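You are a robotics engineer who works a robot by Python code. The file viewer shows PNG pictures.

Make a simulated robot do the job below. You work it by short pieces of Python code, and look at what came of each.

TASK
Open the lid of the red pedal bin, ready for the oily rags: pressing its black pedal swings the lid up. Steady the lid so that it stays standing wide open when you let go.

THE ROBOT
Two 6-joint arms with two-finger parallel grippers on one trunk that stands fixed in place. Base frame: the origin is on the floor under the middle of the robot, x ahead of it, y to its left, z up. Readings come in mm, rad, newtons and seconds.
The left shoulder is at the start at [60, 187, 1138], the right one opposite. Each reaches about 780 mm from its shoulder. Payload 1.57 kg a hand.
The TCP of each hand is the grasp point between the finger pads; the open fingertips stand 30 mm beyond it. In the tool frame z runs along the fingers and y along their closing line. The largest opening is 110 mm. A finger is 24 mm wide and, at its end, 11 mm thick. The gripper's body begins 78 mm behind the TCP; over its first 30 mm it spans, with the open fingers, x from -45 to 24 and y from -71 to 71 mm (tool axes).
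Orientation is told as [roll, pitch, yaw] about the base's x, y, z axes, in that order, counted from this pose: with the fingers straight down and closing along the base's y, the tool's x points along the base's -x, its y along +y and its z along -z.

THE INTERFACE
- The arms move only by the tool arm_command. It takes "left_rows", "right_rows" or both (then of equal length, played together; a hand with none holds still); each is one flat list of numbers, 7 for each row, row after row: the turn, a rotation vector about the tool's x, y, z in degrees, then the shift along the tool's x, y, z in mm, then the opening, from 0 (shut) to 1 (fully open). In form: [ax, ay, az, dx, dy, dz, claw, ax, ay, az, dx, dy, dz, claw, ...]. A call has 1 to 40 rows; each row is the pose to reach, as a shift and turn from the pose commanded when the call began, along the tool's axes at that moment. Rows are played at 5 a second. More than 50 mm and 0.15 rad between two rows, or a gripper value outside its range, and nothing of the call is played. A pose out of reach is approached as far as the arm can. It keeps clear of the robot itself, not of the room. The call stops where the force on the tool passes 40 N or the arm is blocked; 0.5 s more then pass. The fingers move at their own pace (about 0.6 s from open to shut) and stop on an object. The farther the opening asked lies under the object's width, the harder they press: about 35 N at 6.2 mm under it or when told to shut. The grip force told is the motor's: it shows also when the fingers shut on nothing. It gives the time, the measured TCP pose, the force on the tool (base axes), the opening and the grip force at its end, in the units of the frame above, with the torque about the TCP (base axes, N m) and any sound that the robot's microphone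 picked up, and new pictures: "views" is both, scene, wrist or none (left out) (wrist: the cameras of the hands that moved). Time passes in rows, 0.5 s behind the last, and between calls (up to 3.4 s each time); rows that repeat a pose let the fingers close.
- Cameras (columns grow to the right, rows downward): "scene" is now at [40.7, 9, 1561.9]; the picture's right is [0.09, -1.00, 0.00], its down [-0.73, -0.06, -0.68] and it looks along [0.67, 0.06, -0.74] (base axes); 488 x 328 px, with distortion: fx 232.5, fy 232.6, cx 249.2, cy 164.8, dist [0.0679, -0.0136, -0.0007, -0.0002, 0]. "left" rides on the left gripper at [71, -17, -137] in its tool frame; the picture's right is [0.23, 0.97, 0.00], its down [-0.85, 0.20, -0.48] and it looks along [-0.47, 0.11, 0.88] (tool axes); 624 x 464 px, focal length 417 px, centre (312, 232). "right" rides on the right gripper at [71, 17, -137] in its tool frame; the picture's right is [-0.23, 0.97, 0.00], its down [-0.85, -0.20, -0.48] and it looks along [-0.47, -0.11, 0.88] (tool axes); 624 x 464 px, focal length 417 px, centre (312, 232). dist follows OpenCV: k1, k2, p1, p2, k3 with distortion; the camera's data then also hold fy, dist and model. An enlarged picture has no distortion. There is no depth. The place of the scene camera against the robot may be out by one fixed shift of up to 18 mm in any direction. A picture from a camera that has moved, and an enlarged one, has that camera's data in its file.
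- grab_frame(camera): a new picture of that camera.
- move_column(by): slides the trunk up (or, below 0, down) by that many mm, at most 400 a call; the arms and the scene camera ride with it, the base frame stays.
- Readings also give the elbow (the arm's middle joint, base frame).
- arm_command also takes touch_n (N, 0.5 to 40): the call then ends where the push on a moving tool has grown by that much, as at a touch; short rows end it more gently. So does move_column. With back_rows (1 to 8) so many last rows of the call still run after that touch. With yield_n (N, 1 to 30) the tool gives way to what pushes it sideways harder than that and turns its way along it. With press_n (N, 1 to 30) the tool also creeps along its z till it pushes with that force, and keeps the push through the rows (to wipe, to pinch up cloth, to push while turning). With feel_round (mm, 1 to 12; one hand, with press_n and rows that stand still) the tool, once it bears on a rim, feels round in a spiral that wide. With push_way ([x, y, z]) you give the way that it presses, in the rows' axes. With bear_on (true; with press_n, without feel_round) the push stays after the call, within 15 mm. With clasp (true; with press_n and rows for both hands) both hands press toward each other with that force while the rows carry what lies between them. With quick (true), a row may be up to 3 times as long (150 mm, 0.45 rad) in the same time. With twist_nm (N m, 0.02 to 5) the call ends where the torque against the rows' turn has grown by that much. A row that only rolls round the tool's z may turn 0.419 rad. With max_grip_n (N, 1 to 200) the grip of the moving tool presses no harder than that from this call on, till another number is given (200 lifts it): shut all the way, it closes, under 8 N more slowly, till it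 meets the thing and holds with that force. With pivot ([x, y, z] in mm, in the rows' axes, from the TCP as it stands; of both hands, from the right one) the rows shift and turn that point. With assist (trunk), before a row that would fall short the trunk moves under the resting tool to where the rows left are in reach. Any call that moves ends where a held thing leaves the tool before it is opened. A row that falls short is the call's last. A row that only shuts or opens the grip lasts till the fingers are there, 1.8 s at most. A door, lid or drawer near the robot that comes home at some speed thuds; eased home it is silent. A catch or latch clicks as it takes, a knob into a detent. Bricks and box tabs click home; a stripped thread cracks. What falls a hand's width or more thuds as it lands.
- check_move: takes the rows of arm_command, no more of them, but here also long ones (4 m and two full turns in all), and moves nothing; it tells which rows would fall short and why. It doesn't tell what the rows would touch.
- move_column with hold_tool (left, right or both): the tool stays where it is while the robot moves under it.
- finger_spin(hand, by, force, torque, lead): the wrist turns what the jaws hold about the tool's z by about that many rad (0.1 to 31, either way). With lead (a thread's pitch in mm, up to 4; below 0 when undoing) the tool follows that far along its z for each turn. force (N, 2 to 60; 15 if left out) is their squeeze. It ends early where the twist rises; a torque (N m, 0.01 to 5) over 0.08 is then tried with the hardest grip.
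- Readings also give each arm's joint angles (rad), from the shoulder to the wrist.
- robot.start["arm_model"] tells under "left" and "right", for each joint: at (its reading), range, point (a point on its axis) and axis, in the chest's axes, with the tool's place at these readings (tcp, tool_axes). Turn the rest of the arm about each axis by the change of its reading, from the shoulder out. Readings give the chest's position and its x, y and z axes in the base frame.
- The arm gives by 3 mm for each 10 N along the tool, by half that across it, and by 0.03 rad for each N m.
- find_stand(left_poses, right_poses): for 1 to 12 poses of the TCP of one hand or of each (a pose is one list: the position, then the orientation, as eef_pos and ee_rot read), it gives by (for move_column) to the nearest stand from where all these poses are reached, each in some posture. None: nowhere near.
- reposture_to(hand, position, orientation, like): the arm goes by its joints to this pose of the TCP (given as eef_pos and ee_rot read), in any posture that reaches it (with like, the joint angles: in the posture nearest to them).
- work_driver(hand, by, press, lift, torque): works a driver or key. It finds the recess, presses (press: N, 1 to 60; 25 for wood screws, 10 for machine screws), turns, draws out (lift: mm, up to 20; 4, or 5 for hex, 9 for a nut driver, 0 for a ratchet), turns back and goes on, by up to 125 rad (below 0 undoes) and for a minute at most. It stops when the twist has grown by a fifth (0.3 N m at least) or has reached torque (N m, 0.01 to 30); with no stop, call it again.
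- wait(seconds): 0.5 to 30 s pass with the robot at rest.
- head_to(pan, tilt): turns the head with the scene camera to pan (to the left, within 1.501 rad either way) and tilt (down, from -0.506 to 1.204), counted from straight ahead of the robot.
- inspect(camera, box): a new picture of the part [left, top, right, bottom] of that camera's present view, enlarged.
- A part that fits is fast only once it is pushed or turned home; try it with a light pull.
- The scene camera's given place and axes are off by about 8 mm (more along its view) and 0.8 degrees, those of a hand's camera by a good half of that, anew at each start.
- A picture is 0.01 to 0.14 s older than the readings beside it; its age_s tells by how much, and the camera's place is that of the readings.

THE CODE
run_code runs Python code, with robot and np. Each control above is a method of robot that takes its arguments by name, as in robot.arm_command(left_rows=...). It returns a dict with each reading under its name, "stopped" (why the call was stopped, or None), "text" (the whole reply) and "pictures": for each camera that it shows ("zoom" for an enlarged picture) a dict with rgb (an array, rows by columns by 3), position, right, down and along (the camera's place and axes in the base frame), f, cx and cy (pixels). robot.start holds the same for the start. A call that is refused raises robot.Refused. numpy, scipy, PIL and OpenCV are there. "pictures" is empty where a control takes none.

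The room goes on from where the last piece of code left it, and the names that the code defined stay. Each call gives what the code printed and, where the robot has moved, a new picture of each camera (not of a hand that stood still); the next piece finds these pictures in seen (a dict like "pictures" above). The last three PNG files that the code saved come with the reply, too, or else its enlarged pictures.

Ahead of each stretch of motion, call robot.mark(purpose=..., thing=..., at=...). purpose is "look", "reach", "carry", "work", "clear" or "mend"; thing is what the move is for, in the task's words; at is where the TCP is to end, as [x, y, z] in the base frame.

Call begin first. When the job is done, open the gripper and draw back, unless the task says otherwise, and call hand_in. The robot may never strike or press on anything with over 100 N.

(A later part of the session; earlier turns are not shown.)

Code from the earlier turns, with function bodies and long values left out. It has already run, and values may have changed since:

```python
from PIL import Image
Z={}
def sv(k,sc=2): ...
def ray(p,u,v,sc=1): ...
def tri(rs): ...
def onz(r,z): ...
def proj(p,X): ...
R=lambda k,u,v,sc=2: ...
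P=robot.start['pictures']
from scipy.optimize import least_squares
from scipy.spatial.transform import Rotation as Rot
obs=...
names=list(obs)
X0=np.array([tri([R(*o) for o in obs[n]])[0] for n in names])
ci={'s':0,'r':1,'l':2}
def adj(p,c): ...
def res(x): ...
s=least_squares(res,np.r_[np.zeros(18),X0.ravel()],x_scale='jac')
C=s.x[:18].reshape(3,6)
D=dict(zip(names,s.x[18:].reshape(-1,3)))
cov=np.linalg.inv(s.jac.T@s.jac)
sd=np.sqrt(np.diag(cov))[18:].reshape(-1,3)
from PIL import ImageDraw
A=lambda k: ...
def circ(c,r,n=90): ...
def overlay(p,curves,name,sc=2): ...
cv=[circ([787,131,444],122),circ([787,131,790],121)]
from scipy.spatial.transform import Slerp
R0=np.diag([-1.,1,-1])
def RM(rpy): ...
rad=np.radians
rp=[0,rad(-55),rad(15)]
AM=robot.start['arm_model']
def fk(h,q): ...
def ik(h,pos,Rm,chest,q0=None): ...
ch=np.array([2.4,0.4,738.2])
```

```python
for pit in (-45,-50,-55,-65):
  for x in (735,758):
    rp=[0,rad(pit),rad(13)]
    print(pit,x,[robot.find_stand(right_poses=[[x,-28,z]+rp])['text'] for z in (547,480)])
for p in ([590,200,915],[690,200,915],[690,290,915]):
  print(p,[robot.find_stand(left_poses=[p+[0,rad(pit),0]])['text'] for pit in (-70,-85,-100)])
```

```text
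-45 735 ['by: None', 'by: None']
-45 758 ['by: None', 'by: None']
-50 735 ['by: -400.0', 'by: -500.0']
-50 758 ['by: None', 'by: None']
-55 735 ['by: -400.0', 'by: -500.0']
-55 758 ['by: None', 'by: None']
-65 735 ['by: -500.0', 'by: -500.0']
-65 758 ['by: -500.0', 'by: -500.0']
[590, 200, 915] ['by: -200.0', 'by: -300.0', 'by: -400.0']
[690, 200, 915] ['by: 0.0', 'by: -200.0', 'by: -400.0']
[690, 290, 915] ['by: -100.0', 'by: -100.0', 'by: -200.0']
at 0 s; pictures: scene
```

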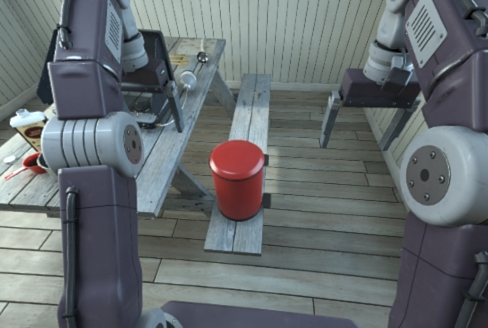

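```python
def rows_from(p0,Rc,poses):
    out=[]
    for p,Rm,g in poses:
        out+=list(np.degrees(Rot.from_matrix(Rc.T@Rm).as_rotvec()))+list(Rc.T@(np.array(p)-p0))+[float(g)]
    return [float(v) for v in out]
def line(p0,Ra,g0,p1,Rb,g1,n,ease=True,via=None):
    sl=Slerp([0,1],Rot.from_matrix([Ra,Rb]));o=[]
    p0=np.array(p0,float);p1=np.array(p1,float)
    for i in range(1,n+1):
        t=i/n;s=(0.5-0.5*np.cos(np.pi*t)) if ease else t
        p=p0+(p1-p0)*s if via is None else (1-s)**2*p0+2*s*(1-s)*np.array(via)+s*s*p1
        o.append((p,sl(min(s,1)).as_matrix(),g0+(g1-g0)*min(1,s*1.5)))
    return o
st=robot.start
def pose(r,h): return np.array(r[h+'_eef_pos'],float),RM(r[h+'_ee_rot'])
pr,Rr=pose(st,'right')
for dz in (400,480):
  for pit in (-48,-52,-56):
    Rb=RM([0,rad(pit),rad(13)])
    ps=line(pr,Rr,1,[752,-28,547+dz],Rb,0,16)+line([752,-28,547+dz],Rb,0,[752,-28,470+dz],Rb,0,8,False)
    print(dz,pit,robot.check_move(right_rows=rows_from(pr,Rr,ps))['text'])
    print([ik('right',np.array([752,-28,z+dz]),Rb,np.array([2.4,.4,1138.2]))[0] for z in (547,470)])
```

```text
400 -48 every row is in reach
[array([-0.2264,  1.317 ,  0.    ,  0.6622,  0.0012,  0.326 , -0.0016]), array([-0.2264,  1.5776,  0.    ,  0.411 ,  0.0012,  0.3167, -0.0016])]
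400 -52 every row is in reach
[array([-0.2264,  1.2718,  0.    ,  0.8151,  0.0029,  0.1486, -0.0033]), array([-0.2264,  1.5038,  0.    ,  0.6284,  0.004 ,  0.1032, -0.0044])]
400 -56 every row is in reach
[array([-0.2264,  1.2513,  0.    ,  0.9201, -0.0785, -0.0058,  0.0781]), array([-0.2264,  1.4821,  0.    ,  0.7386, -0.0081, -0.0551,  0.0077])]
480 -48 every row is in reach
[array([-0.2264,  1.1806,  0.    ,  0.6311,  0.0008,  0.4935, -0.0012]), array([-0.2264,  1.3101,  0.    ,  0.665 ,  0.0012,  0.3302, -0.0016])]
480 -52 every row is in reach
[array([-0.2264,  1.1158,  0.    ,  0.8191,  0.0014,  0.3006, -0.0018]), array([-0.2264,  1.2646,  0.    ,  0.8182,  0.0028,  0.1527, -0.0032])]
480 -56 every row is in reach
[array([-0.2264,  1.0816,  0.    ,  0.9473,  0.0034,  0.1367, -0.0038]), array([-0.2264,  1.2438,  0.    ,  0.9237, -0.2362, -0.0019,  0.2358])]
at 0 s; pictures: scene
```

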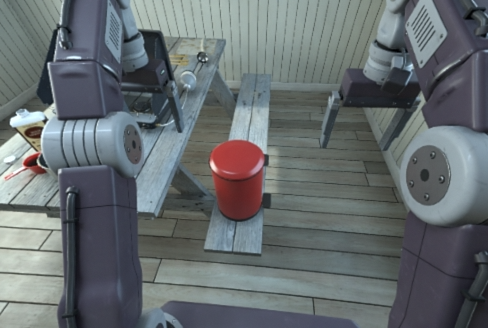

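```python
robot.mark(purpose='reach',thing='black pedal of the red pedal bin',at=[752,-28,547])
r=robot.move_column(by=-400);print(r['text'])
pr,Rr=pose(r,'right');pl,Rl=pose(r,'left')
RP=RM([0,rad(-52),rad(13)])
Rx=lambda d:Rot.from_euler('x',d,degrees=True).as_matrix()
RLf=RM([0,rad(-90),0])
psR=line(pr,Rr,1,[752,-28,547],RP,0,20,via=[690,-90,720])
psL=line(pl,Rl,1,[580,205,935],Rx(15)@RLf,0.7,20)
print(robot.check_move(right_rows=rows_from(pr,Rr,psR),left_rows=rows_from(pl,Rl,psL))['text'])
ch=np.array(r['chest position'])
for h,ps in (('right',psR),('left',psL)):
    q=None
    for p,Rm,g in ps[1::2]:
        q,e=ik(h,p,Rm,ch,q);print(h,p.round(),q.round(2),round(e,2))
```

```text
clock: 5.5
left_eef_pos: [471.5, 269.4, 833.7]
left_ee_rot: [0.001, 0.0, -0.002]
left_contact_force: [0.8, -0.5, -1.5]
left_ft_torque: [0.0, -0.01, 0.02]
left_grip_width: 110.1
left_grip_force: 0.1
left_joint angles: [0.197, 0.677, 0.0, 0.45, 0.0, 2.011, -0.199]
left_elbow: [264.4, 227.0, 937.2]
right_eef_pos: [433.4, -180.4, 846.8]
right_ee_rot: [-0.001, 0.001, 0.0]
right_contact_force: [0.3, 0.6, -0.8]
right_ft_torque: [-0.02, -0.01, 0.01]
right_grip_width: 110.2
right_grip_force: 0.0
right_joint angles: [-0.021, 0.389, 0.0, 0.906, 0.0, 1.847, 0.021]
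right_elbow: [199.1, -185.4, 989.6]
trunk travel left (down, up): [-266.0, 724.0]
chest position: [0.9, 0.8, 737.7]
chest axes: [[1.0, 0.0, -0.0015], [0.0, 1.0, -0.0003], [0.0015, 0.0003, 1.0]]
head pan, tilt: [0.087, 0.826]
left hand would fall short: row 15, 16, 17, 18, 19, 20 (row 15: the arm can't take that pose from this posture; short by 9.0 mm and 0.087 rad; another posture of the arm reaches the last pose; with assist the robot looks for a place from which the rows are in reach)
right [ 446. -176.  841.] [-0.03  0.43  0.    0.88  0.    1.82  0.02] 0.0
right [ 481. -163.  822.] [-0.05  0.49  0.    0.85  0.01  1.72  0.03] 0.0
right [ 531. -144.  793.] [-0.09  0.59  0.    0.82  0.01  1.55  0.04] 0.0
right [ 587. -121.  754.] [-0.12  0.7   0.    0.81  0.01  1.32  0.04] 0.0
right [641. -97. 708.] [-0.15  0.81  0.    0.83  0.01  1.05  0.04] 0.0
right [686. -74. 661.] [-0.18  0.93  0.    0.86  0.01  0.76  0.03] 0.0
right [718. -55. 616.] [-0.2   1.05  0.    0.87  0.01  0.51  0.02] 0.0
right [738. -40. 580.] [-0.21  1.16  0.    0.85  0.01  0.31  0.01] 0.0
right [749. -31. 555.] [-0.22  1.25  0.    0.81  0.01  0.2  -0.01] 0.0
right [752. -28. 547.] [-0.22  1.28  0.    0.8   0.01  0.16 -0.01] 0.0
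left [474. 268. 836.] [ 0.19  0.63  0.    0.53  0.    1.94 -0.2 ] 0.0
left [482. 263. 843.] [ 0.18  0.49  0.    0.77  0.01  1.73 -0.2 ] 0.0
left [494. 256. 855.] [ 0.17  0.33  0.    1.02  0.02  1.47 -0.21] 0.0
left [509. 247. 869.] [ 0.14  0.18  0.    1.28  0.03  1.15 -0.22] 0.0
left [526. 237. 884.] [ 0.12  0.05  0.    1.53  0.05  0.79 -0.25] 0.0
left [543. 227. 900.] [ 0.1  -0.03  0.    1.74  0.09  0.41 -0.31] 0.0
left [558. 218. 914.] [ 0.08 -0.05  0.    1.89  0.66  0.07 -0.9 ] 0.0
left [570. 211. 925.] [ 0.07 -0.03  0.    1.98 -0.22 -0.24 -0.04] 0.0
left [577. 207. 933.] [ 0.06  0.01  0.    2.02 -0.14 -0.43 -0.13] 0.0
left [580. 205. 935.] [ 0.06  0.03  0.    2.03 -0.13 -0.49 -0.15] 0.0
at 5 s; pictures: scene, right, left
```

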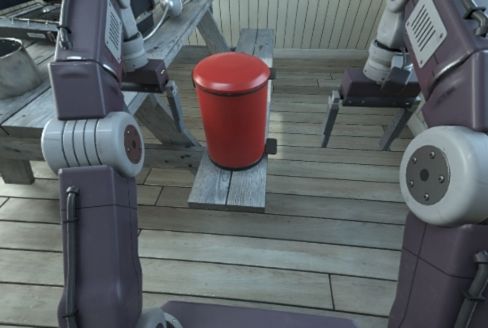

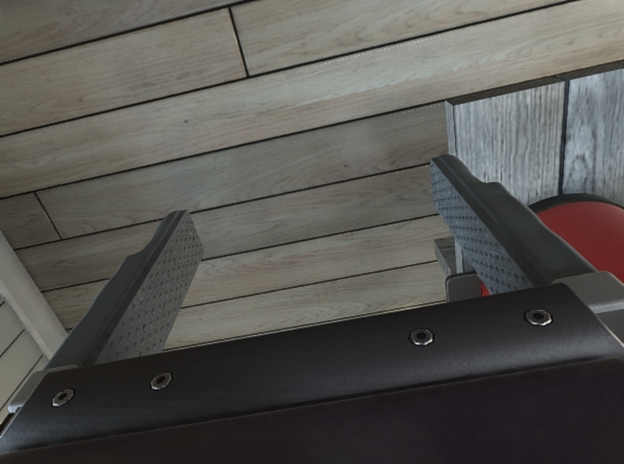

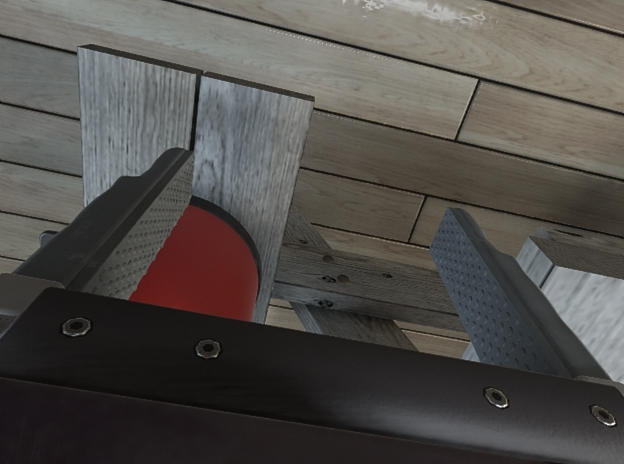

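```python
H=np.array([787,252,797.])
RLf=RM([0,rad(-66),0])
def lidpose(th,x,rho,off=0):
    # th lid angle (deg); off: toward the lid's outer (top) side
    M=Rx(90-th)
    return np.array([x,H[1],H[2]])+M@np.array([0,off,rho]),M@RLf
q=None
for th in (55,65,75,85,95,105,115):
    p,Rm=lidpose(th,672,150,8);q,e=ik('left',p,Rm,ch,q);print(th,p.round(),q.round(2),round(e,2))
p1,R1=lidpose(75,580,185,8);print(p1)
psL=line(pl,Rl,1,p1,R1,0.7,20)
print(robot.check_move(right_rows=rows_from(pr,Rr,psR),left_rows=rows_from(pl,Rl,psL))['text'])
ext=line(p1,R1,.7,*lidpose(75,672,150,8),.7,6)+[(*lidpose(t,672,150,8),.7) for t in range(78,115,4)]
print(robot.check_move(left_rows=rows_from(pl,Rl,psL+ext))['text'])
zz=robot.inspect(camera='scene',box=[160,40,310,190])['pictures']['zoom']
ped=np.array([[738,-44,488],[835,-44,488],[835,5,481],[738,5,481],[770,-24,485]])
overlay(adj(zz,C[0]),cv+[ped],'o1')
```

```text
55 [672. 173. 924.] [-0.18  0.41  0.    1.22 -0.95  0.51  0.38] 0.0
65 [672. 196. 936.] [-0.09  0.4   0.    1.16 -0.58  0.47  0.16] 0.0
75 [672. 221. 944.] [ 0.02  0.4   0.    1.1  -0.19  0.49 -0.08] 0.0
85 [672. 247. 947.] [ 0.13  0.43  0.    1.04  0.16  0.53 -0.27] 0.0
95 [672. 273. 946.] [ 0.24  0.46  0.    0.98  0.45  0.61 -0.4 ] 0.0
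105 [672. 299. 940.] [ 0.34  0.51  0.    0.94  0.68  0.69 -0.46] 0.0
115 [672. 323. 930.] [ 0.42  0.57  0.    0.9   0.88  0.76 -0.5 ] 0.0
[580.     211.8459 977.7668]
every row is in reach
every row is in reach
at 5 s; pictures: scene, o1.png
```

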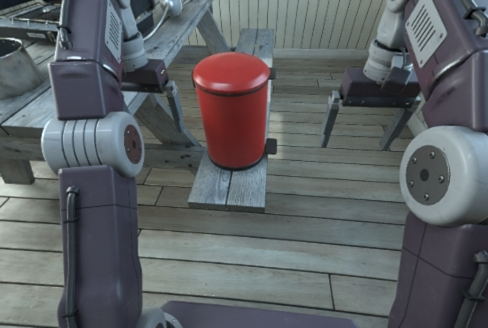

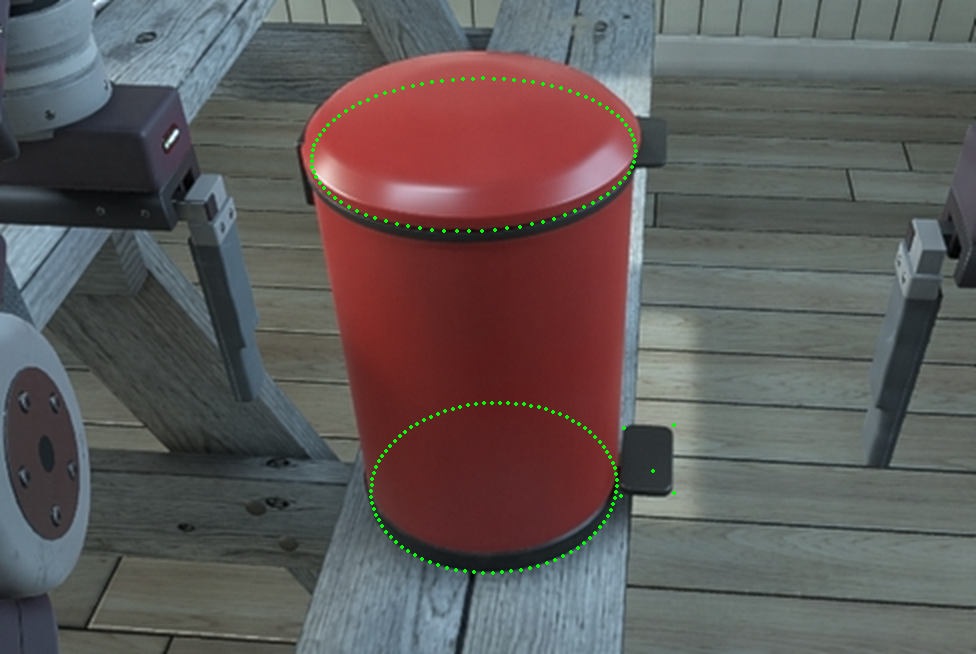

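```python
robot.mark(purpose='reach',thing='black pedal of the red pedal bin',at=[752,-28,547])
r=robot.arm_command(right_rows=rows_from(pr,Rr,psR),left_rows=rows_from(pl,Rl,psL),views='both');print(r['text'])
overlay(r['pictures']['right'],cv+[ped],'o1',1)
```

```text
clock: 10.5
left_eef_pos: [580.3, 211.3, 978.7]
left_ee_rot: [0.589, -1.081, -0.53]
left_contact_force: [0.3, 0.5, 0.6]
left_ft_torque: [0.02, -0.01, 0.04]
left_grip_width: 78.0
left_grip_force: 0.1
left_joint angles: [-0.007, 0.052, 0.0, 1.442, -0.243, 0.492, -0.024]
left_elbow: [106.7, 186.3, 1023.1]
right_eef_pos: [751.4, -27.4, 548.8]
right_ee_rot: [-0.004, -0.908, 0.231]
right_contact_force: [0.2, -0.3, 0.1]
right_ft_torque: [-0.04, -0.01, -0.01]
right_grip_width: 0.1
right_grip_force: 27.2
right_joint angles: [-0.227, 1.258, 0.0, 0.831, -0.002, 0.143, 0.0]
right_elbow: [336.9, -123.4, 792.3]
left joints allow a turn about the tool's z of: [2.967, -2.967]
right joints allow a turn about the tool's z of: [3.142, -3.142]
trunk travel left (down, up): [-266.0, 724.0]
chest position: [1.1, 0.9, 737.8]
chest axes: [[1.0, 0.0, -0.0018], [0.0, 1.0, -0.0004], [0.0018, 0.0004, 1.0]]
head pan, tilt: [0.087, 0.826]
at 11 s; pictures: scene, right, left, o1.png
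```

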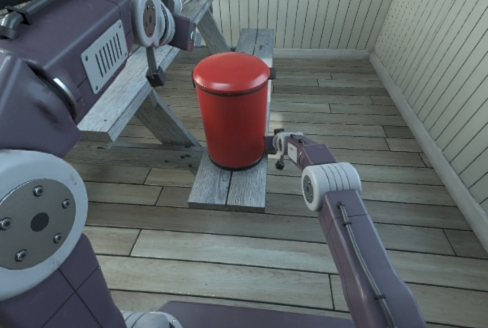

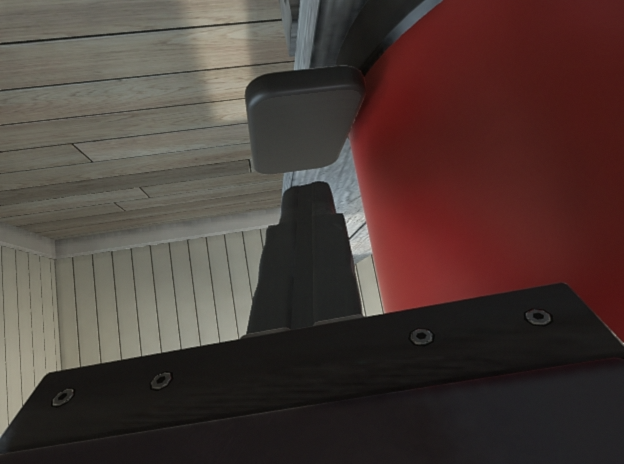

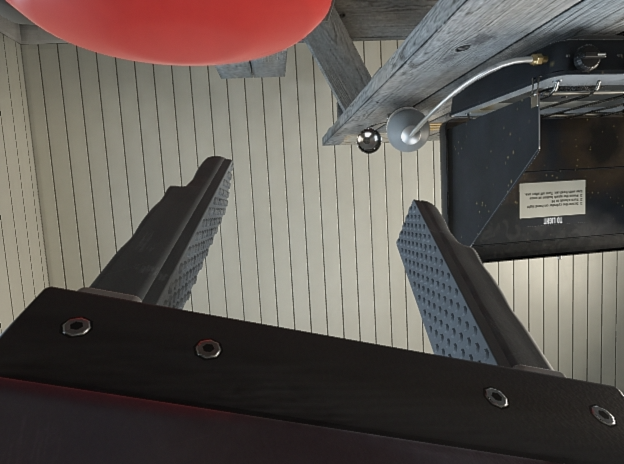

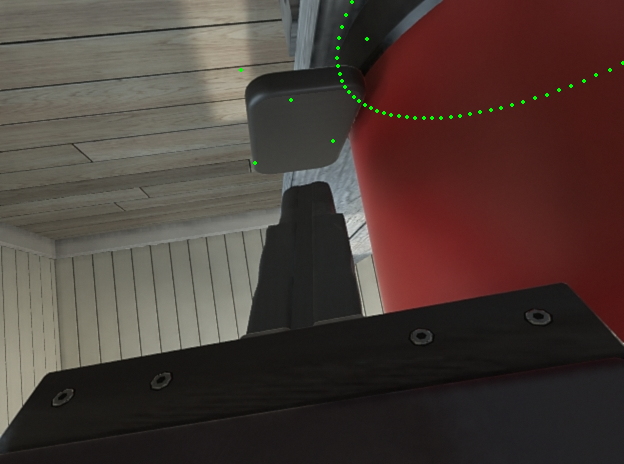

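```python
pw=r['pictures']['right']
def adjhand(p,p0,c):
    # carry the correction over in camera axes
    B0=np.c_[p0['right'],p0['down'],p0['along']];B=np.c_[p['right'],p['down'],p['along']]
    return adj(p,np.r_[B@B0.T@c[:3],B@B0.T@c[3:]])
pa=adjhand(pw,P['right'],C[1])
for n,(u,v),(a,b) in [('no',(253,101),(365,350)),('ni',(357,89),(572,316)),('fo',(259,172),(405,732)),('fi',(333,163),(615,700))]:
    print(n,tri([ray(pa,u,v),ray(A('r_ped'),a,b,2)]))
pr,Rr=pose(r,'right')
print([proj(pa,pr+Rr@np.array(t)).round() for t in ([12,0,30],[8,0,30],[0,0,30])], pr+Rr@np.array([10,0,30]))
zz=robot.inspect(camera='scene',box=[230,105,350,195])['pictures']['zoom']
z2=robot.inspect(camera='right',box=[200,30,440,250])['pictures']['zoom']
```

```text
no (array([738.8, -40.5, 497. ]), [0.3, 0.3])
ni (array([741.4,   0.7, 495.4]), [0.2, 0.2])
fo (array([824.8, -41.2, 494.6]), [0.9, 0.9])
fi (array([826.8,   2.4, 494.6]), [1.7, 1.7])
[array([[302., 179.]]), array([[304., 187.]]), array([[308., 203.]])] [768.4576 -23.5114 522.4577]
at 11 s; pictures: 058_zoom.png, 059_zoom.png
```

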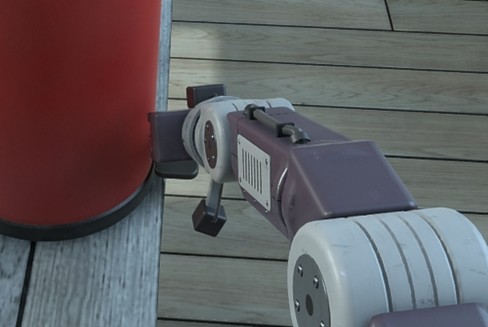

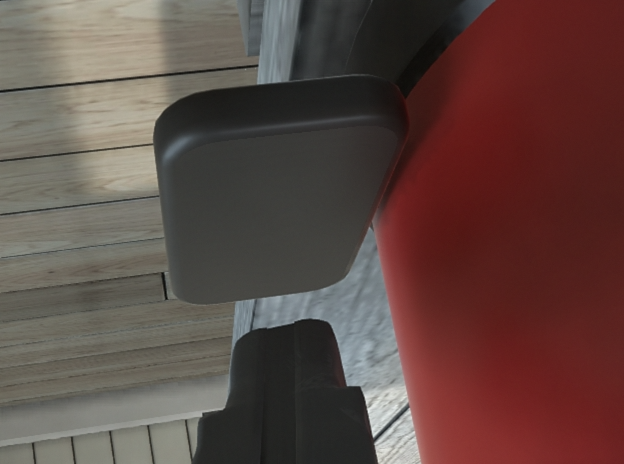

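```python
dzs=[5,10,15,20,24]+list(np.arange(26.5,52,2.5))
robot.mark(purpose='work',thing='black pedal of the red pedal bin',at=[float(v) for v in pr+[0,0,-dzs[-1]]])
ps=[(pr+[0,0,-d],Rr,0) for d in dzs]
r=robot.arm_command(right_rows=rows_from(pr,Rr,ps),touch_n=22,views='both');print(r['text'])
lf=robot.grab_frame(camera='left')['pictures']['left'];Image.fromarray(lf['rgb']).save('l.png')
```

```text
clock: 14.3
left_eef_pos: [578.7, 212.2, 978.2]
left_ee_rot: [0.59, -1.082, -0.531]
left_contact_force: [0.9, -0.3, -0.3]
left_ft_torque: [0.05, -0.01, 0.03]
left_grip_width: 78.0
left_grip_force: 0.0
left_joint angles: [-0.009, 0.054, 0.0, 1.443, -0.246, 0.49, -0.021]
left_elbow: [110.9, 187.3, 1020.5]
right_eef_pos: [753.7, -28.3, 503.8]
right_ee_rot: [-0.004, -0.927, 0.23]
right_contact_force: [1.4, -0.8, 11.8]
right_ft_torque: [0.08, -0.17, -0.01]
right_grip_width: 0.1
right_grip_force: 27.1
right_joint angles: [-0.227, 1.393, 0.0, 0.74, -0.002, 0.082, -0.002]
right_elbow: [341.1, -123.5, 755.3]
right joints allow a turn about the tool's z of: [3.142, -3.142]
trunk travel left (down, up): [-266.0, 724.0]
chest position: [0.1, -0.9, 739.0]
chest axes: [[1.0, 0.0, 0.0001], [0.0, 1.0, -0.0004], [-0.0001, 0.0004, 1.0]]
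head pan, tilt: [0.087, 0.826]
heard: click
at 14 s; pictures: scene, right, l.png
```

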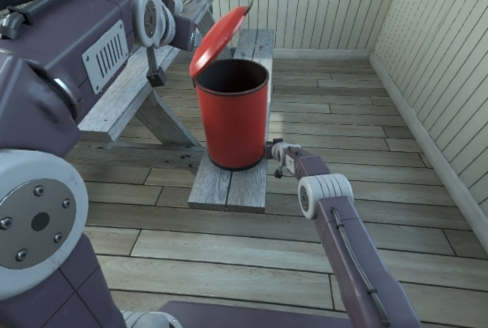

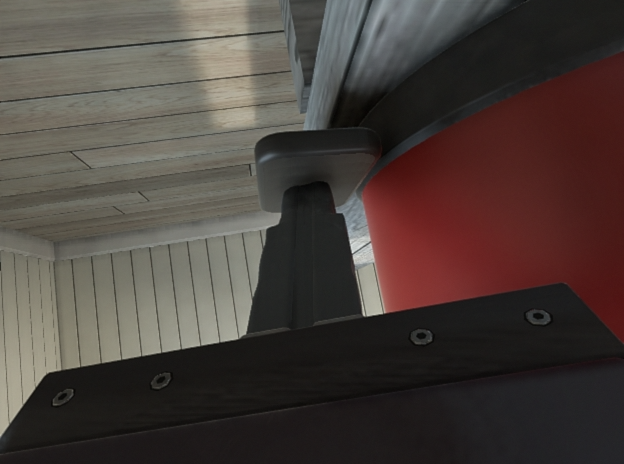

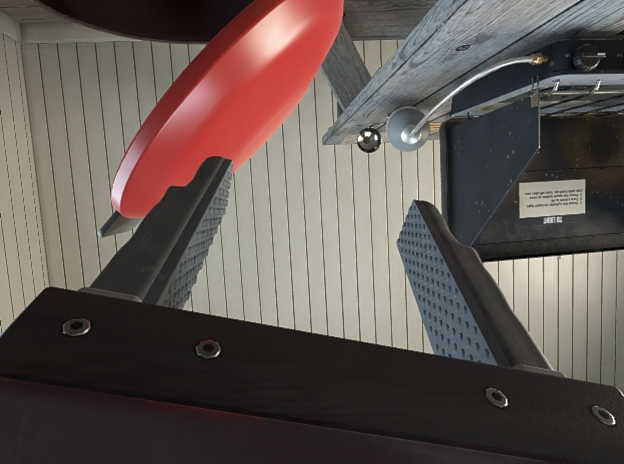

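```python
def lidcurves(th,Hh=None):
    Hh=H if Hh is None else Hh
    M=Rx(-th)
    cs=[circ([786,130,793],123,60),circ([786,130,804],123,60),np.array([[755,-13,795],[824,-13,795]])]
    return [(c-Hh)@M.T+Hh for c in cs]
zz=robot.inspect(camera='scene',box=[150,0,310,107])['pictures']['zoom']
overlay(adj(zz,C[0]),cv+lidcurves(45),'o1')
overlay(adjhand(lf,P['left'],C[2]),cv+lidcurves(45),'o2')
```

```text
at 15 s; pictures: o1.png, o2.png
```

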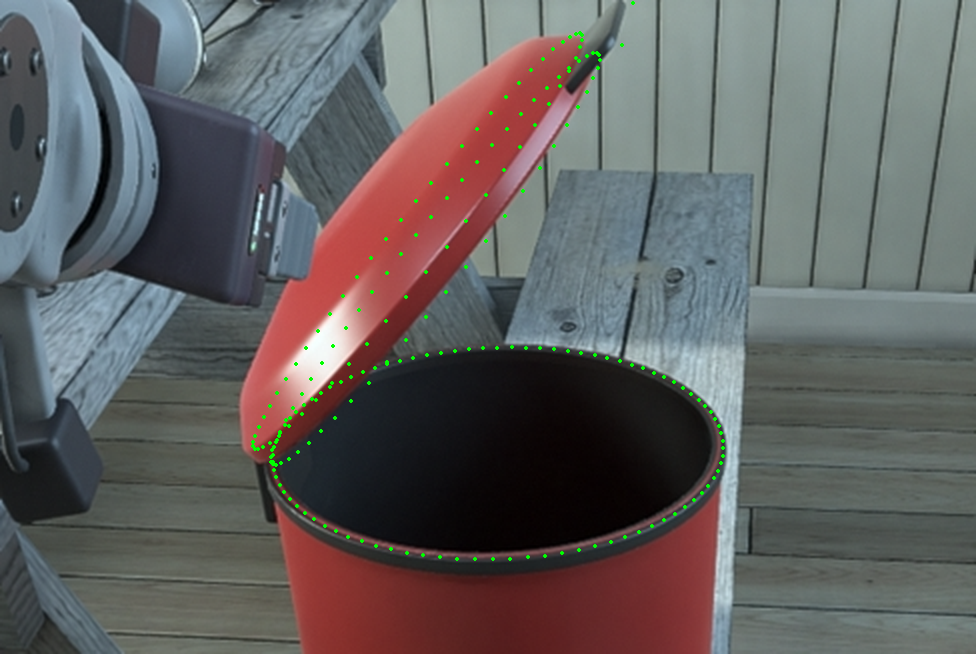

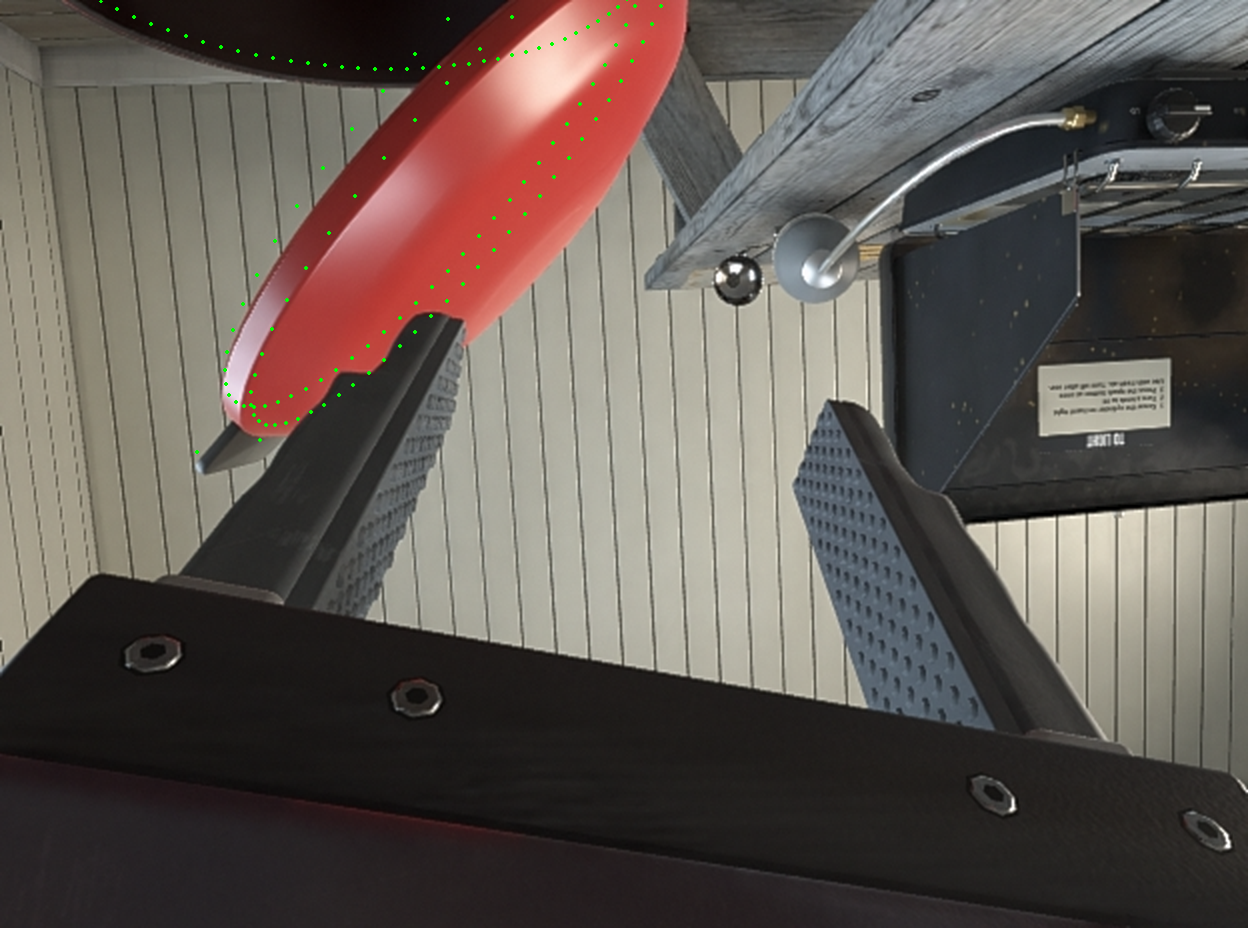

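```python
pc=pr+[0,0,-dzs[-1]]
robot.mark(purpose='work',thing='black pedal of the red pedal bin',at=[float(v) for v in pc+[0,0,-16]])
ps=[(pc+[0,0,-d],Rr,0) for d in np.arange(1.6,17.7,1.6)]
r=robot.arm_command(right_rows=rows_from(pc,Rr,ps),touch_n=7,views='both');print(r['text'])
lf=robot.grab_frame(camera='left')['pictures']['left']
overlay(adjhand(lf,P['left'],C[2]),cv+lidcurves(75),'o2')
```

```text
clock: 17.1
left_eef_pos: [580.9, 213.1, 978.7]
left_ee_rot: [0.59, -1.081, -0.531]
left_contact_force: [-1.0, 0.3, -0.2]
left_ft_torque: [-0.06, 0.0, 0.01]
left_grip_width: 78.0
left_grip_force: 0.0
left_joint angles: [-0.009, 0.052, 0.0, 1.442, -0.246, 0.492, -0.021]
left_elbow: [110.9, 187.3, 1020.5]
right_eef_pos: [753.6, -27.9, 492.1]
right_ee_rot: [-0.002, -0.929, 0.23]
right_contact_force: [0.9, 0.7, 4.4]
right_ft_torque: [0.06, -0.12, 0.02]
right_grip_width: 0.1
right_grip_force: 27.6
right_joint angles: [-0.227, 1.412, 0.0, 0.742, 0.007, 0.059, -0.009]
right_elbow: [338.5, -124.0, 750.0]
right joints allow a turn about the tool's z of: [3.142, -3.142]
trunk travel left (down, up): [-267.0, 723.0]
chest position: [0.4, -0.6, 738.4]
chest axes: [[1.0, 0.0, -0.0013], [0.0, 1.0, -0.0004], [0.0013, 0.0004, 1.0]]
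head pan, tilt: [0.087, 0.826]
stopped in row 10 (right hand): the force on the tool changed by as much as was asked; the commanded pose now lies on the row's line, as far along as the tool got
at 17 s; pictures: scene, right, o2.png
```

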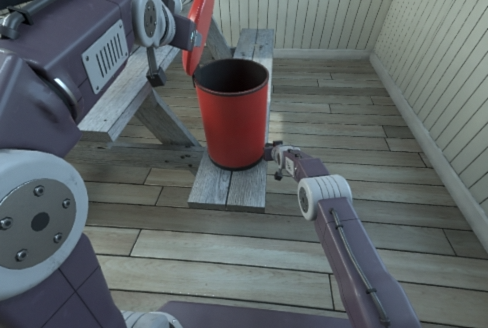

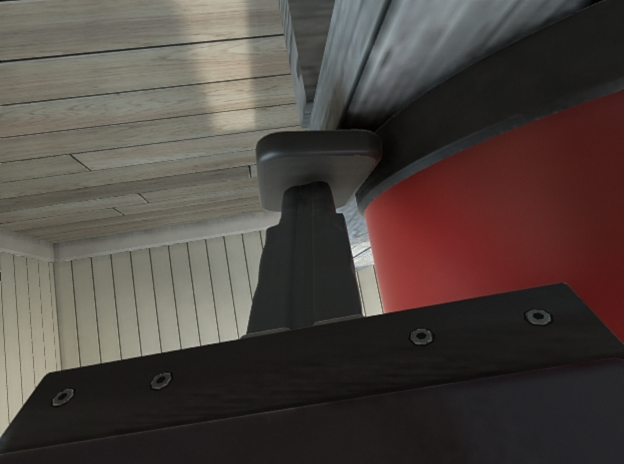

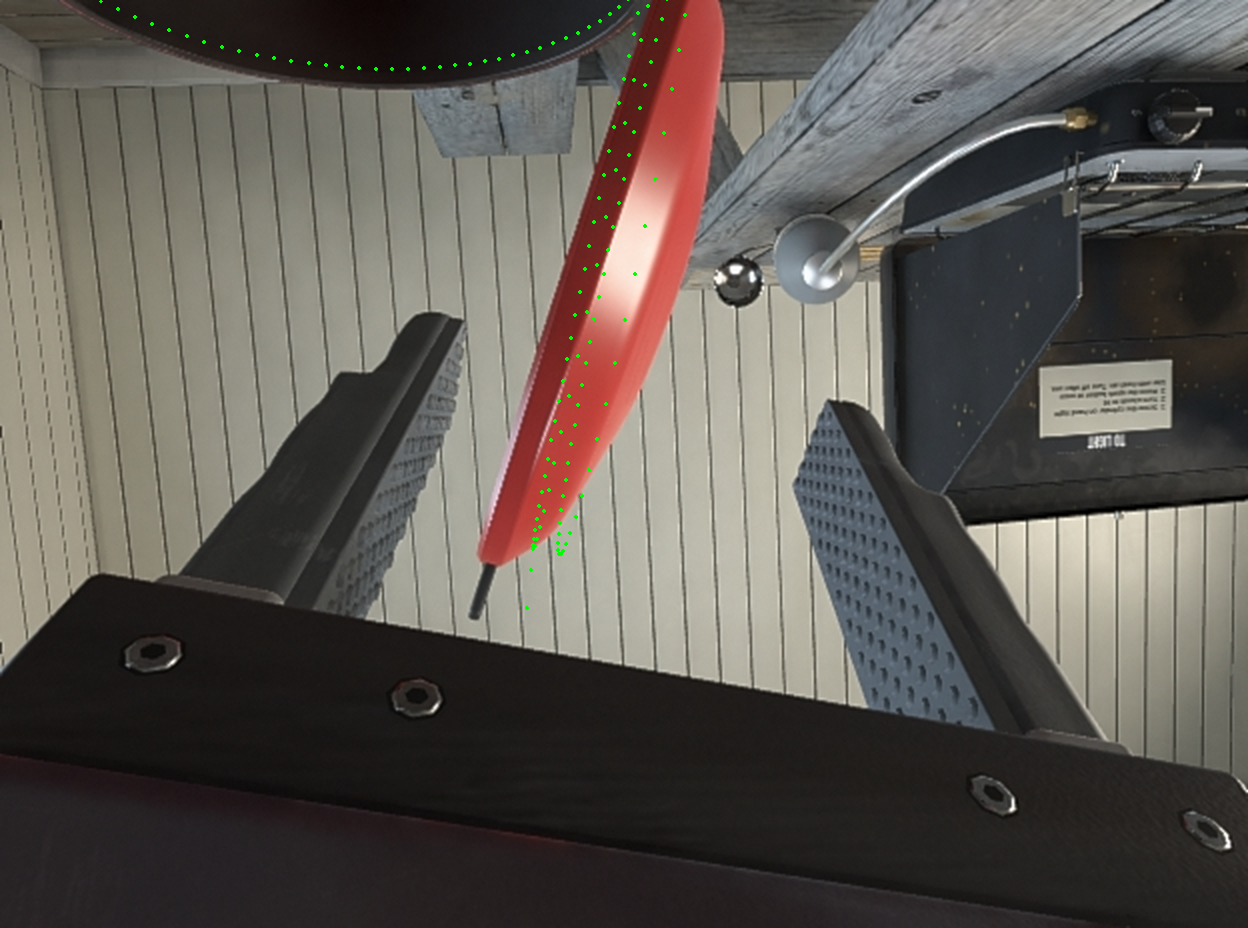

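```python
zz=robot.inspect(camera='scene',box=[150,0,310,107])['pictures']['zoom']
overlay(adj(zz,C[0]),cv+lidcurves(70),'o1')
zr=robot.inspect(camera='right',box=[220,70,440,234])['pictures']['zoom']
za=adjhand(zr,P['right'],C[1])
overlay(za,[np.c_[np.arange(700,900,10),np.full(20,-5),np.full(20,z)] for z in (444,450)],'o3')
lf=robot.grab_frame(camera='left')['pictures']['left']
overlay(adjhand(lf,P['left'],C[2]),cv+lidcurves(70),'o2')
```

```text
at 17 s; pictures: o1.png, o3.png, o2.png
```

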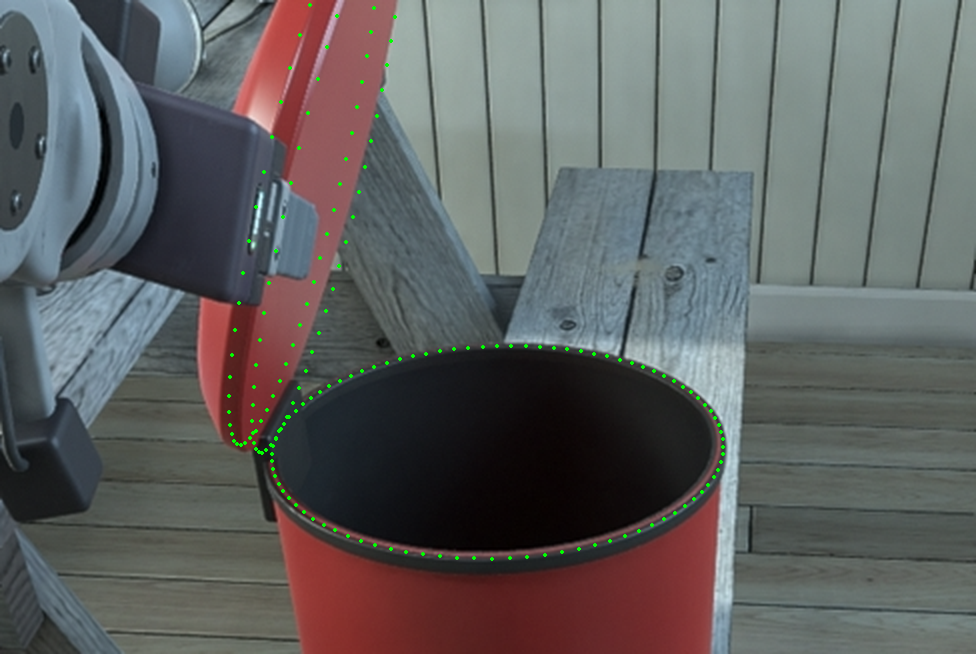

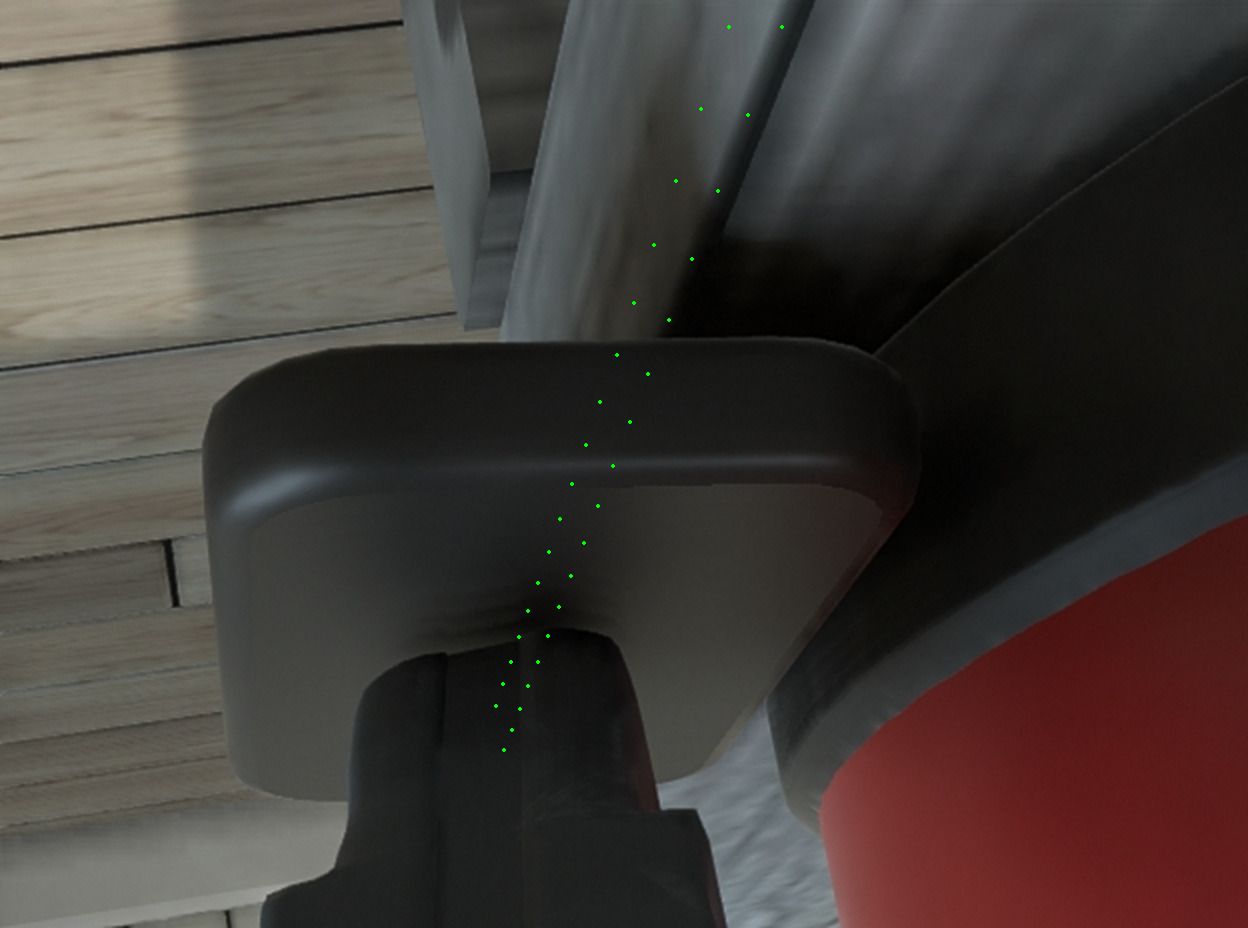

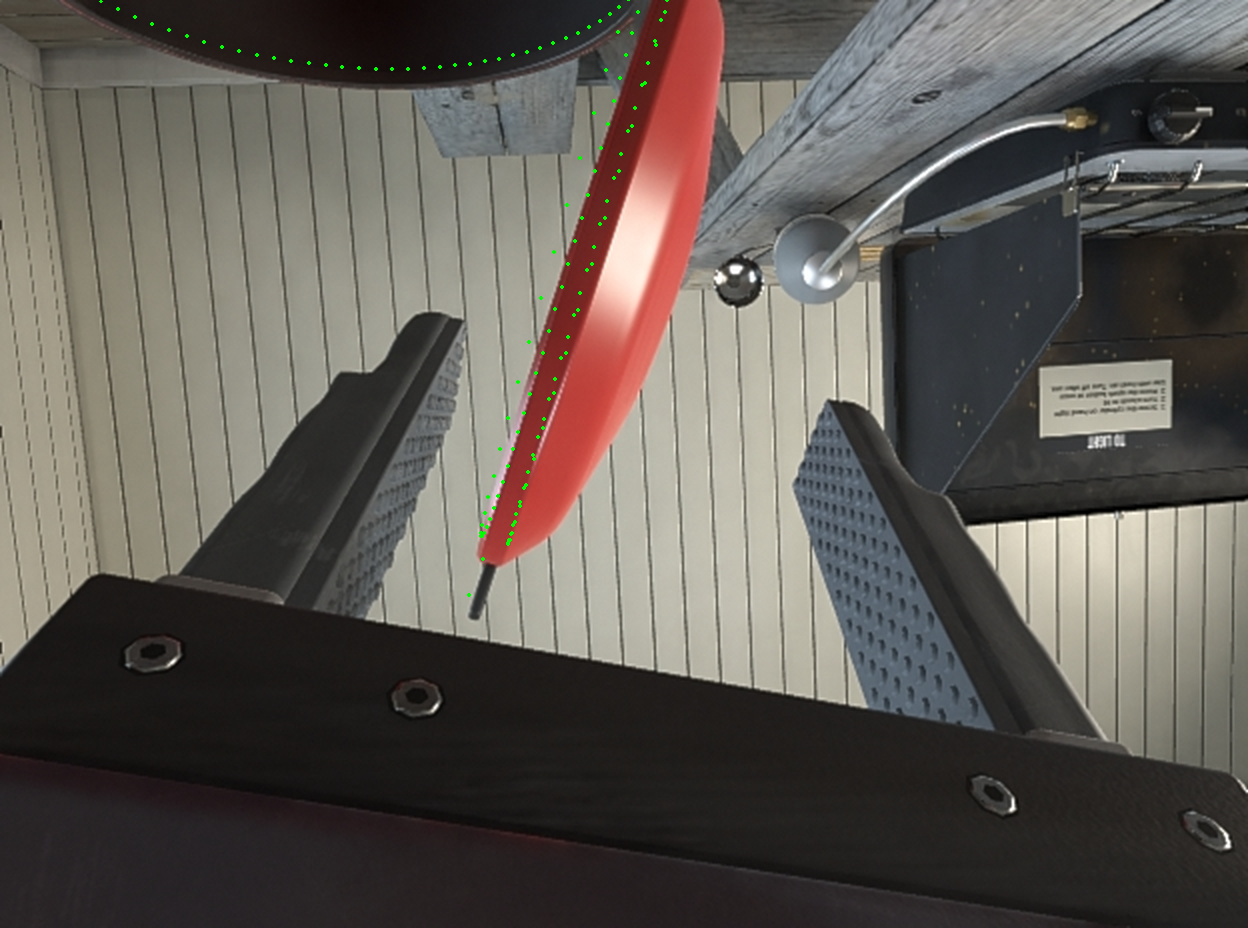

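```python
H=np.array([786,252,803.])
def inlid(X,th): return Rx(90-th).T@(X-np.array([0,H[1],H[2]]))
for cam in (adjhand(lf,P['left'],C[2]),lf):
    print('cam',inlid(cam['position'],70))
    for u,v in [(612,130),(642,140),(560,300),(590,308),(522,420),(551,428),(492,515),(517,522)]:
        o,d=ray(cam,u,v,2);o=inlid(o,70);d=Rx(20).T@d
        ts=np.arange(100,500,.2);Q=o+ts[:,None]*d
        rr=np.hypot(Q[:,0]-786,Q[:,2]-122);i=np.argmax(rr<123);print((u,v),Q[i].round(1))
    for u,v in [(552,533),(582,495),(665,330),(720,30)]:
        o,d=ray(cam,u,v,2);o=inlid(o,70);d=Rx(20).T@d;print('dome',(o+d*(775-o[0])/d[0]).round(1))
pl,Rl=pose(r,'left')
ca=adjhand(lf,P['left'],C[2])
print([(2*proj(c,pl+Rl@np.array(t))).round() for c in (ca,lf) for t in ([10,-39,30],[10,39,30])])
```

```text
cam [429.2213   3.4352 171.2952]
(612, 130) [665.1  -0.   99.4]
(642, 140) [665.2   8.6  99.4]
(560, 300) [665.8  -0.7 147.8]
(590, 308) [665.8   7.9 147.4]
(522, 420) [679.7  -1.8 183.6]
(551, 428) [679.5   7.1 183.5]
(492, 515) [710.2  -3.3 218.7]
(517, 522) [710.    5.4 218.7]
dome [775.   21.2 230.2]
dome [775.   28.7 211.3]
dome [775.   42.2 135.8]
dome [775.   28.6  15. ]
cam [425.1      3.7497 170.8192]
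(612, 130) [665.9   1.2  96.4]
(642, 140) [665.8  10.1  96.4]
(560, 300) [665.4   0.8 145.9]
(590, 308) [665.3   9.5 145.6]
(522, 420) [678.8  -0.1 182.3]
(551, 428) [678.8   8.9 182.1]
(492, 515) [708.6  -1.2 217.5]
(517, 522) [708.5   7.5 217.5]
dome [775.   23.9 228.8]
dome [775.   31.4 209.8]
dome [775.   44.8 133.3]
dome [775.   30.5  10.8]
[array([[469., 306.]]), array([[831., 384.]]), array([[464., 311.]]), array([[817., 389.]])]
at 17 s; pictures: none, as the robot has not moved
```

```python
pcl,Rcl=p1,R1
p2,R2=lidpose(70,668,150,16)
robot.mark(purpose='reach',thing='lid of the red pedal bin',at=[float(v) for v in p2])
ps=line(pcl,Rcl,.7,p2,R2,.44,9,via=lidpose(70,615,174,16)[0])
r=robot.arm_command(left_rows=rows_from(pcl,Rcl,ps),views='wrist')
print(r['left_eef_pos'],p2,r['left_contact_force'],r['left_grip_width'],r['stopped'])
Image.fromarray(r['pictures']['left']['rgb']).save('a.png')
if r['stopped'] is None and np.linalg.norm(r['left_contact_force'])<2.5:
    ps=[(*lidpose(t,668,150,16),.44) for t in np.arange(72,94.1,2)]
    robot.mark(purpose='work',thing='lid of the red pedal bin',at=[float(v) for v in ps[-1][0]])
    r=robot.arm_command(left_rows=rows_from(p2,R2,ps),touch_n=3.5,views='both');print(r['text'])
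```

```text
[666.6, 215.3, 950.5] [668.     215.7321 949.4262] [0.0, 0.1, 0.8] 47.9 None
clock: 22.2
left_eef_pos: [668.5, 277.9, 953.1]
left_ee_rot: [-0.163, -1.151, 0.15]
left_contact_force: [0.8, 0.5, -0.2]
left_ft_torque: [0.0, -0.02, 0.01]
left_grip_width: 47.9
left_grip_force: 0.0
left_joint angles: [0.244, 0.44, 0.0, 0.99, 0.442, 0.614, -0.408]
left_elbow: [205.1, 221.7, 984.1]
right_eef_pos: [751.6, -27.3, 493.7]
right_ee_rot: [0.006, -0.911, 0.225]
right_contact_force: [-0.4, 0.6, 3.5]
right_ft_torque: [0.01, -0.02, 0.02]
right_grip_width: 0.1
right_grip_force: 27.2
right_joint angles: [-0.227, 1.407, 0.0, 0.74, 0.03, 0.082, -0.03]
right_elbow: [338.2, -123.7, 752.2]
left joints allow a turn about the tool's z of: [2.618, -3.316]
trunk travel left (down, up): [-267.0, 723.0]
chest position: [0.6, -0.4, 738.6]
chest axes: [[1.0, 0.0, -0.0016], [0.0, 1.0, -0.0007], [0.0016, 0.0007, 1.0]]
head pan, tilt: [0.087, 0.826]
at 22 s; pictures: scene, left, a.png
```

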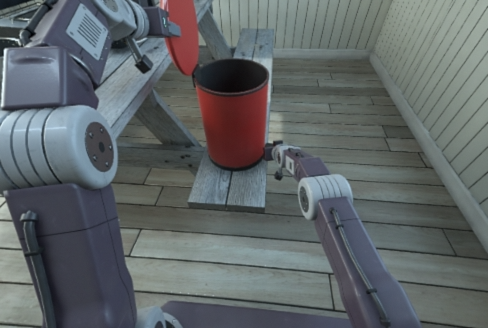

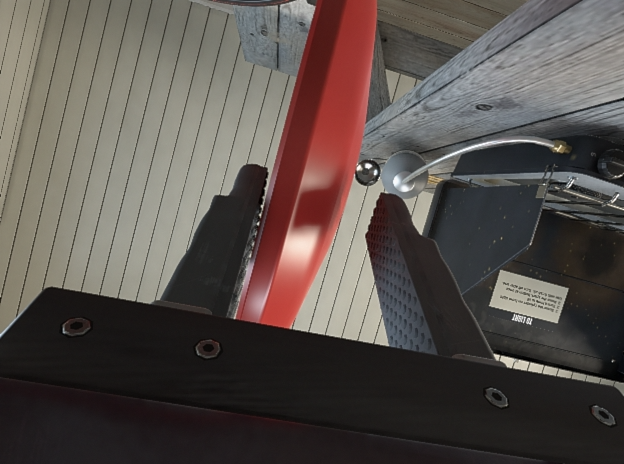

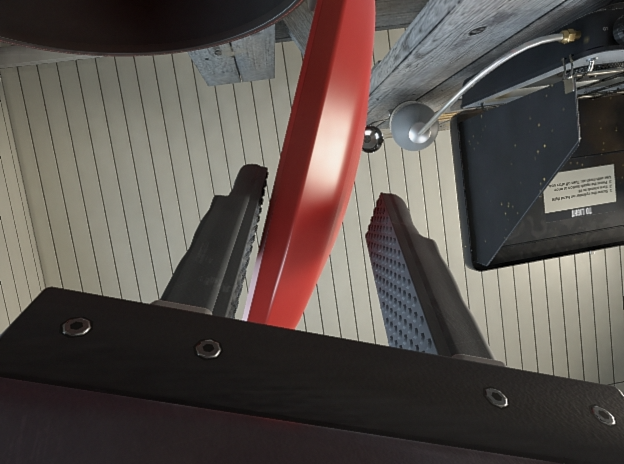

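```python
def lidangle(p,vs=(20,60,100,140)):
    im=p['rgb'].astype(float);cam=adjhand(p,P['left'],C[2]);out=[]
    m=(im[...,0]>1.6*im[...,1])&(im[...,0]>60)
    for v in vs:
        us=np.where(m[v])[0];us=us[us>150]
        if len(us)<10: continue
        o,d=ray(cam,us[0],v);Q=o+np.arange(50,500,.2)[:,None]*d
        rho=np.hypot(Q[:,1]-H[1],Q[:,2]-H[2]);i=np.argmax(np.hypot(Q[:,0]-786,rho-122)<123)
        out.append(round(float(np.degrees(np.arctan2(Q[i,2]-H[2],H[1]-Q[i,1]))),1))
    return out
print(lidangle(r['pictures']['left']))
p3,R3=lidpose(94,668,150,16)
ps=[(*lidpose(t,668,150,16),.44) for t in np.arange(95,104.1,1)]
robot.mark(purpose='work',thing='lid of the red pedal bin',at=[float(v) for v in ps[-1][0]])
r=robot.arm_command(left_rows=rows_from(p3,R3,ps),touch_n=2.5,views='both');print(r['text'])
print(lidangle(r['pictures']['left']))
```

```text
[92.9, 92.4, 92.3, 92.1]
clock: 23.8
left_eef_pos: [668.8, 286.4, 952.3]
left_ee_rot: [-0.316, -1.132, 0.291]
left_contact_force: [-0.1, 0.9, -0.3]
left_ft_torque: [-0.01, -0.01, -0.03]
left_grip_width: 47.9
left_grip_force: 0.1
left_joint angles: [0.283, 0.457, 0.0, 0.963, 0.525, 0.654, -0.428]
left_elbow: [209.8, 232.2, 980.8]
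right_eef_pos: [751.5, -27.1, 493.8]
right_ee_rot: [0.004, -0.911, 0.225]
right_contact_force: [-0.2, -0.5, 0.6]
right_ft_torque: [0.01, -0.03, 0.0]
right_grip_width: 0.1
right_grip_force: 27.1
right_joint angles: [-0.227, 1.401, 0.0, 0.747, 0.024, 0.08, -0.023]
right_elbow: [344.1, -123.1, 752.9]
left joints allow a turn about the tool's z of: [2.443, -3.316]
trunk travel left (down, up): [-267.0, 723.0]
chest position: [0.9, -0.4, 738.6]
chest axes: [[1.0, 0.0001, -0.002], [-0.0001, 1.0, -0.0006], [0.002, 0.0006, 1.0]]
head pan, tilt: [0.087, 0.826]
stopped in row 5 (left hand): the force on the tool changed by as much as was asked; the commanded pose now lies on the row's line, as far along as the tool got
[97.9, 97.2, 96.8, 96.5]
at 24 s; pictures: scene, left
```

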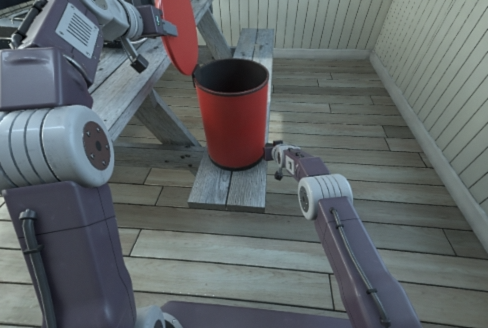

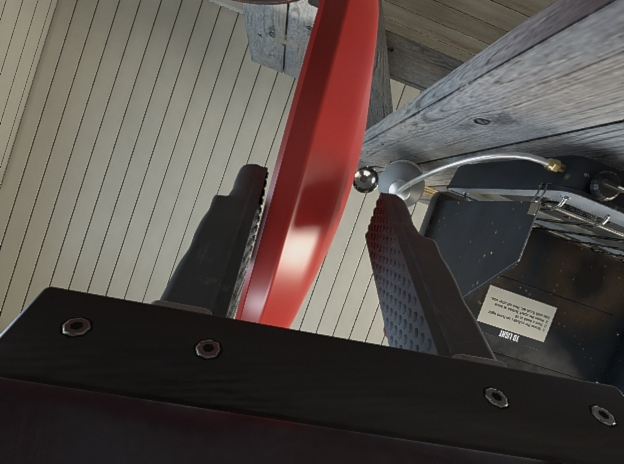

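```python
lf=robot.grab_frame(camera='left');print(lf.get('clock'));lf=lf['pictures']['left'];print(lidangle(lf));Image.fromarray(lf['rgb']).save('l.png')
z=robot.inspect(camera='left',box=[190,130,450,330])['pictures']['zoom'];Image.fromarray(z['rgb']).save('lz.png')
zz=robot.inspect(camera='scene',box=[130,0,310,190])['pictures']['zoom']
overlay(adj(zz,C[0]),cv,'o1')
```

```text
None
[97.9, 97.2, 96.8, 96.5]
at 24 s; pictures: l.png, lz.png, o1.png
```

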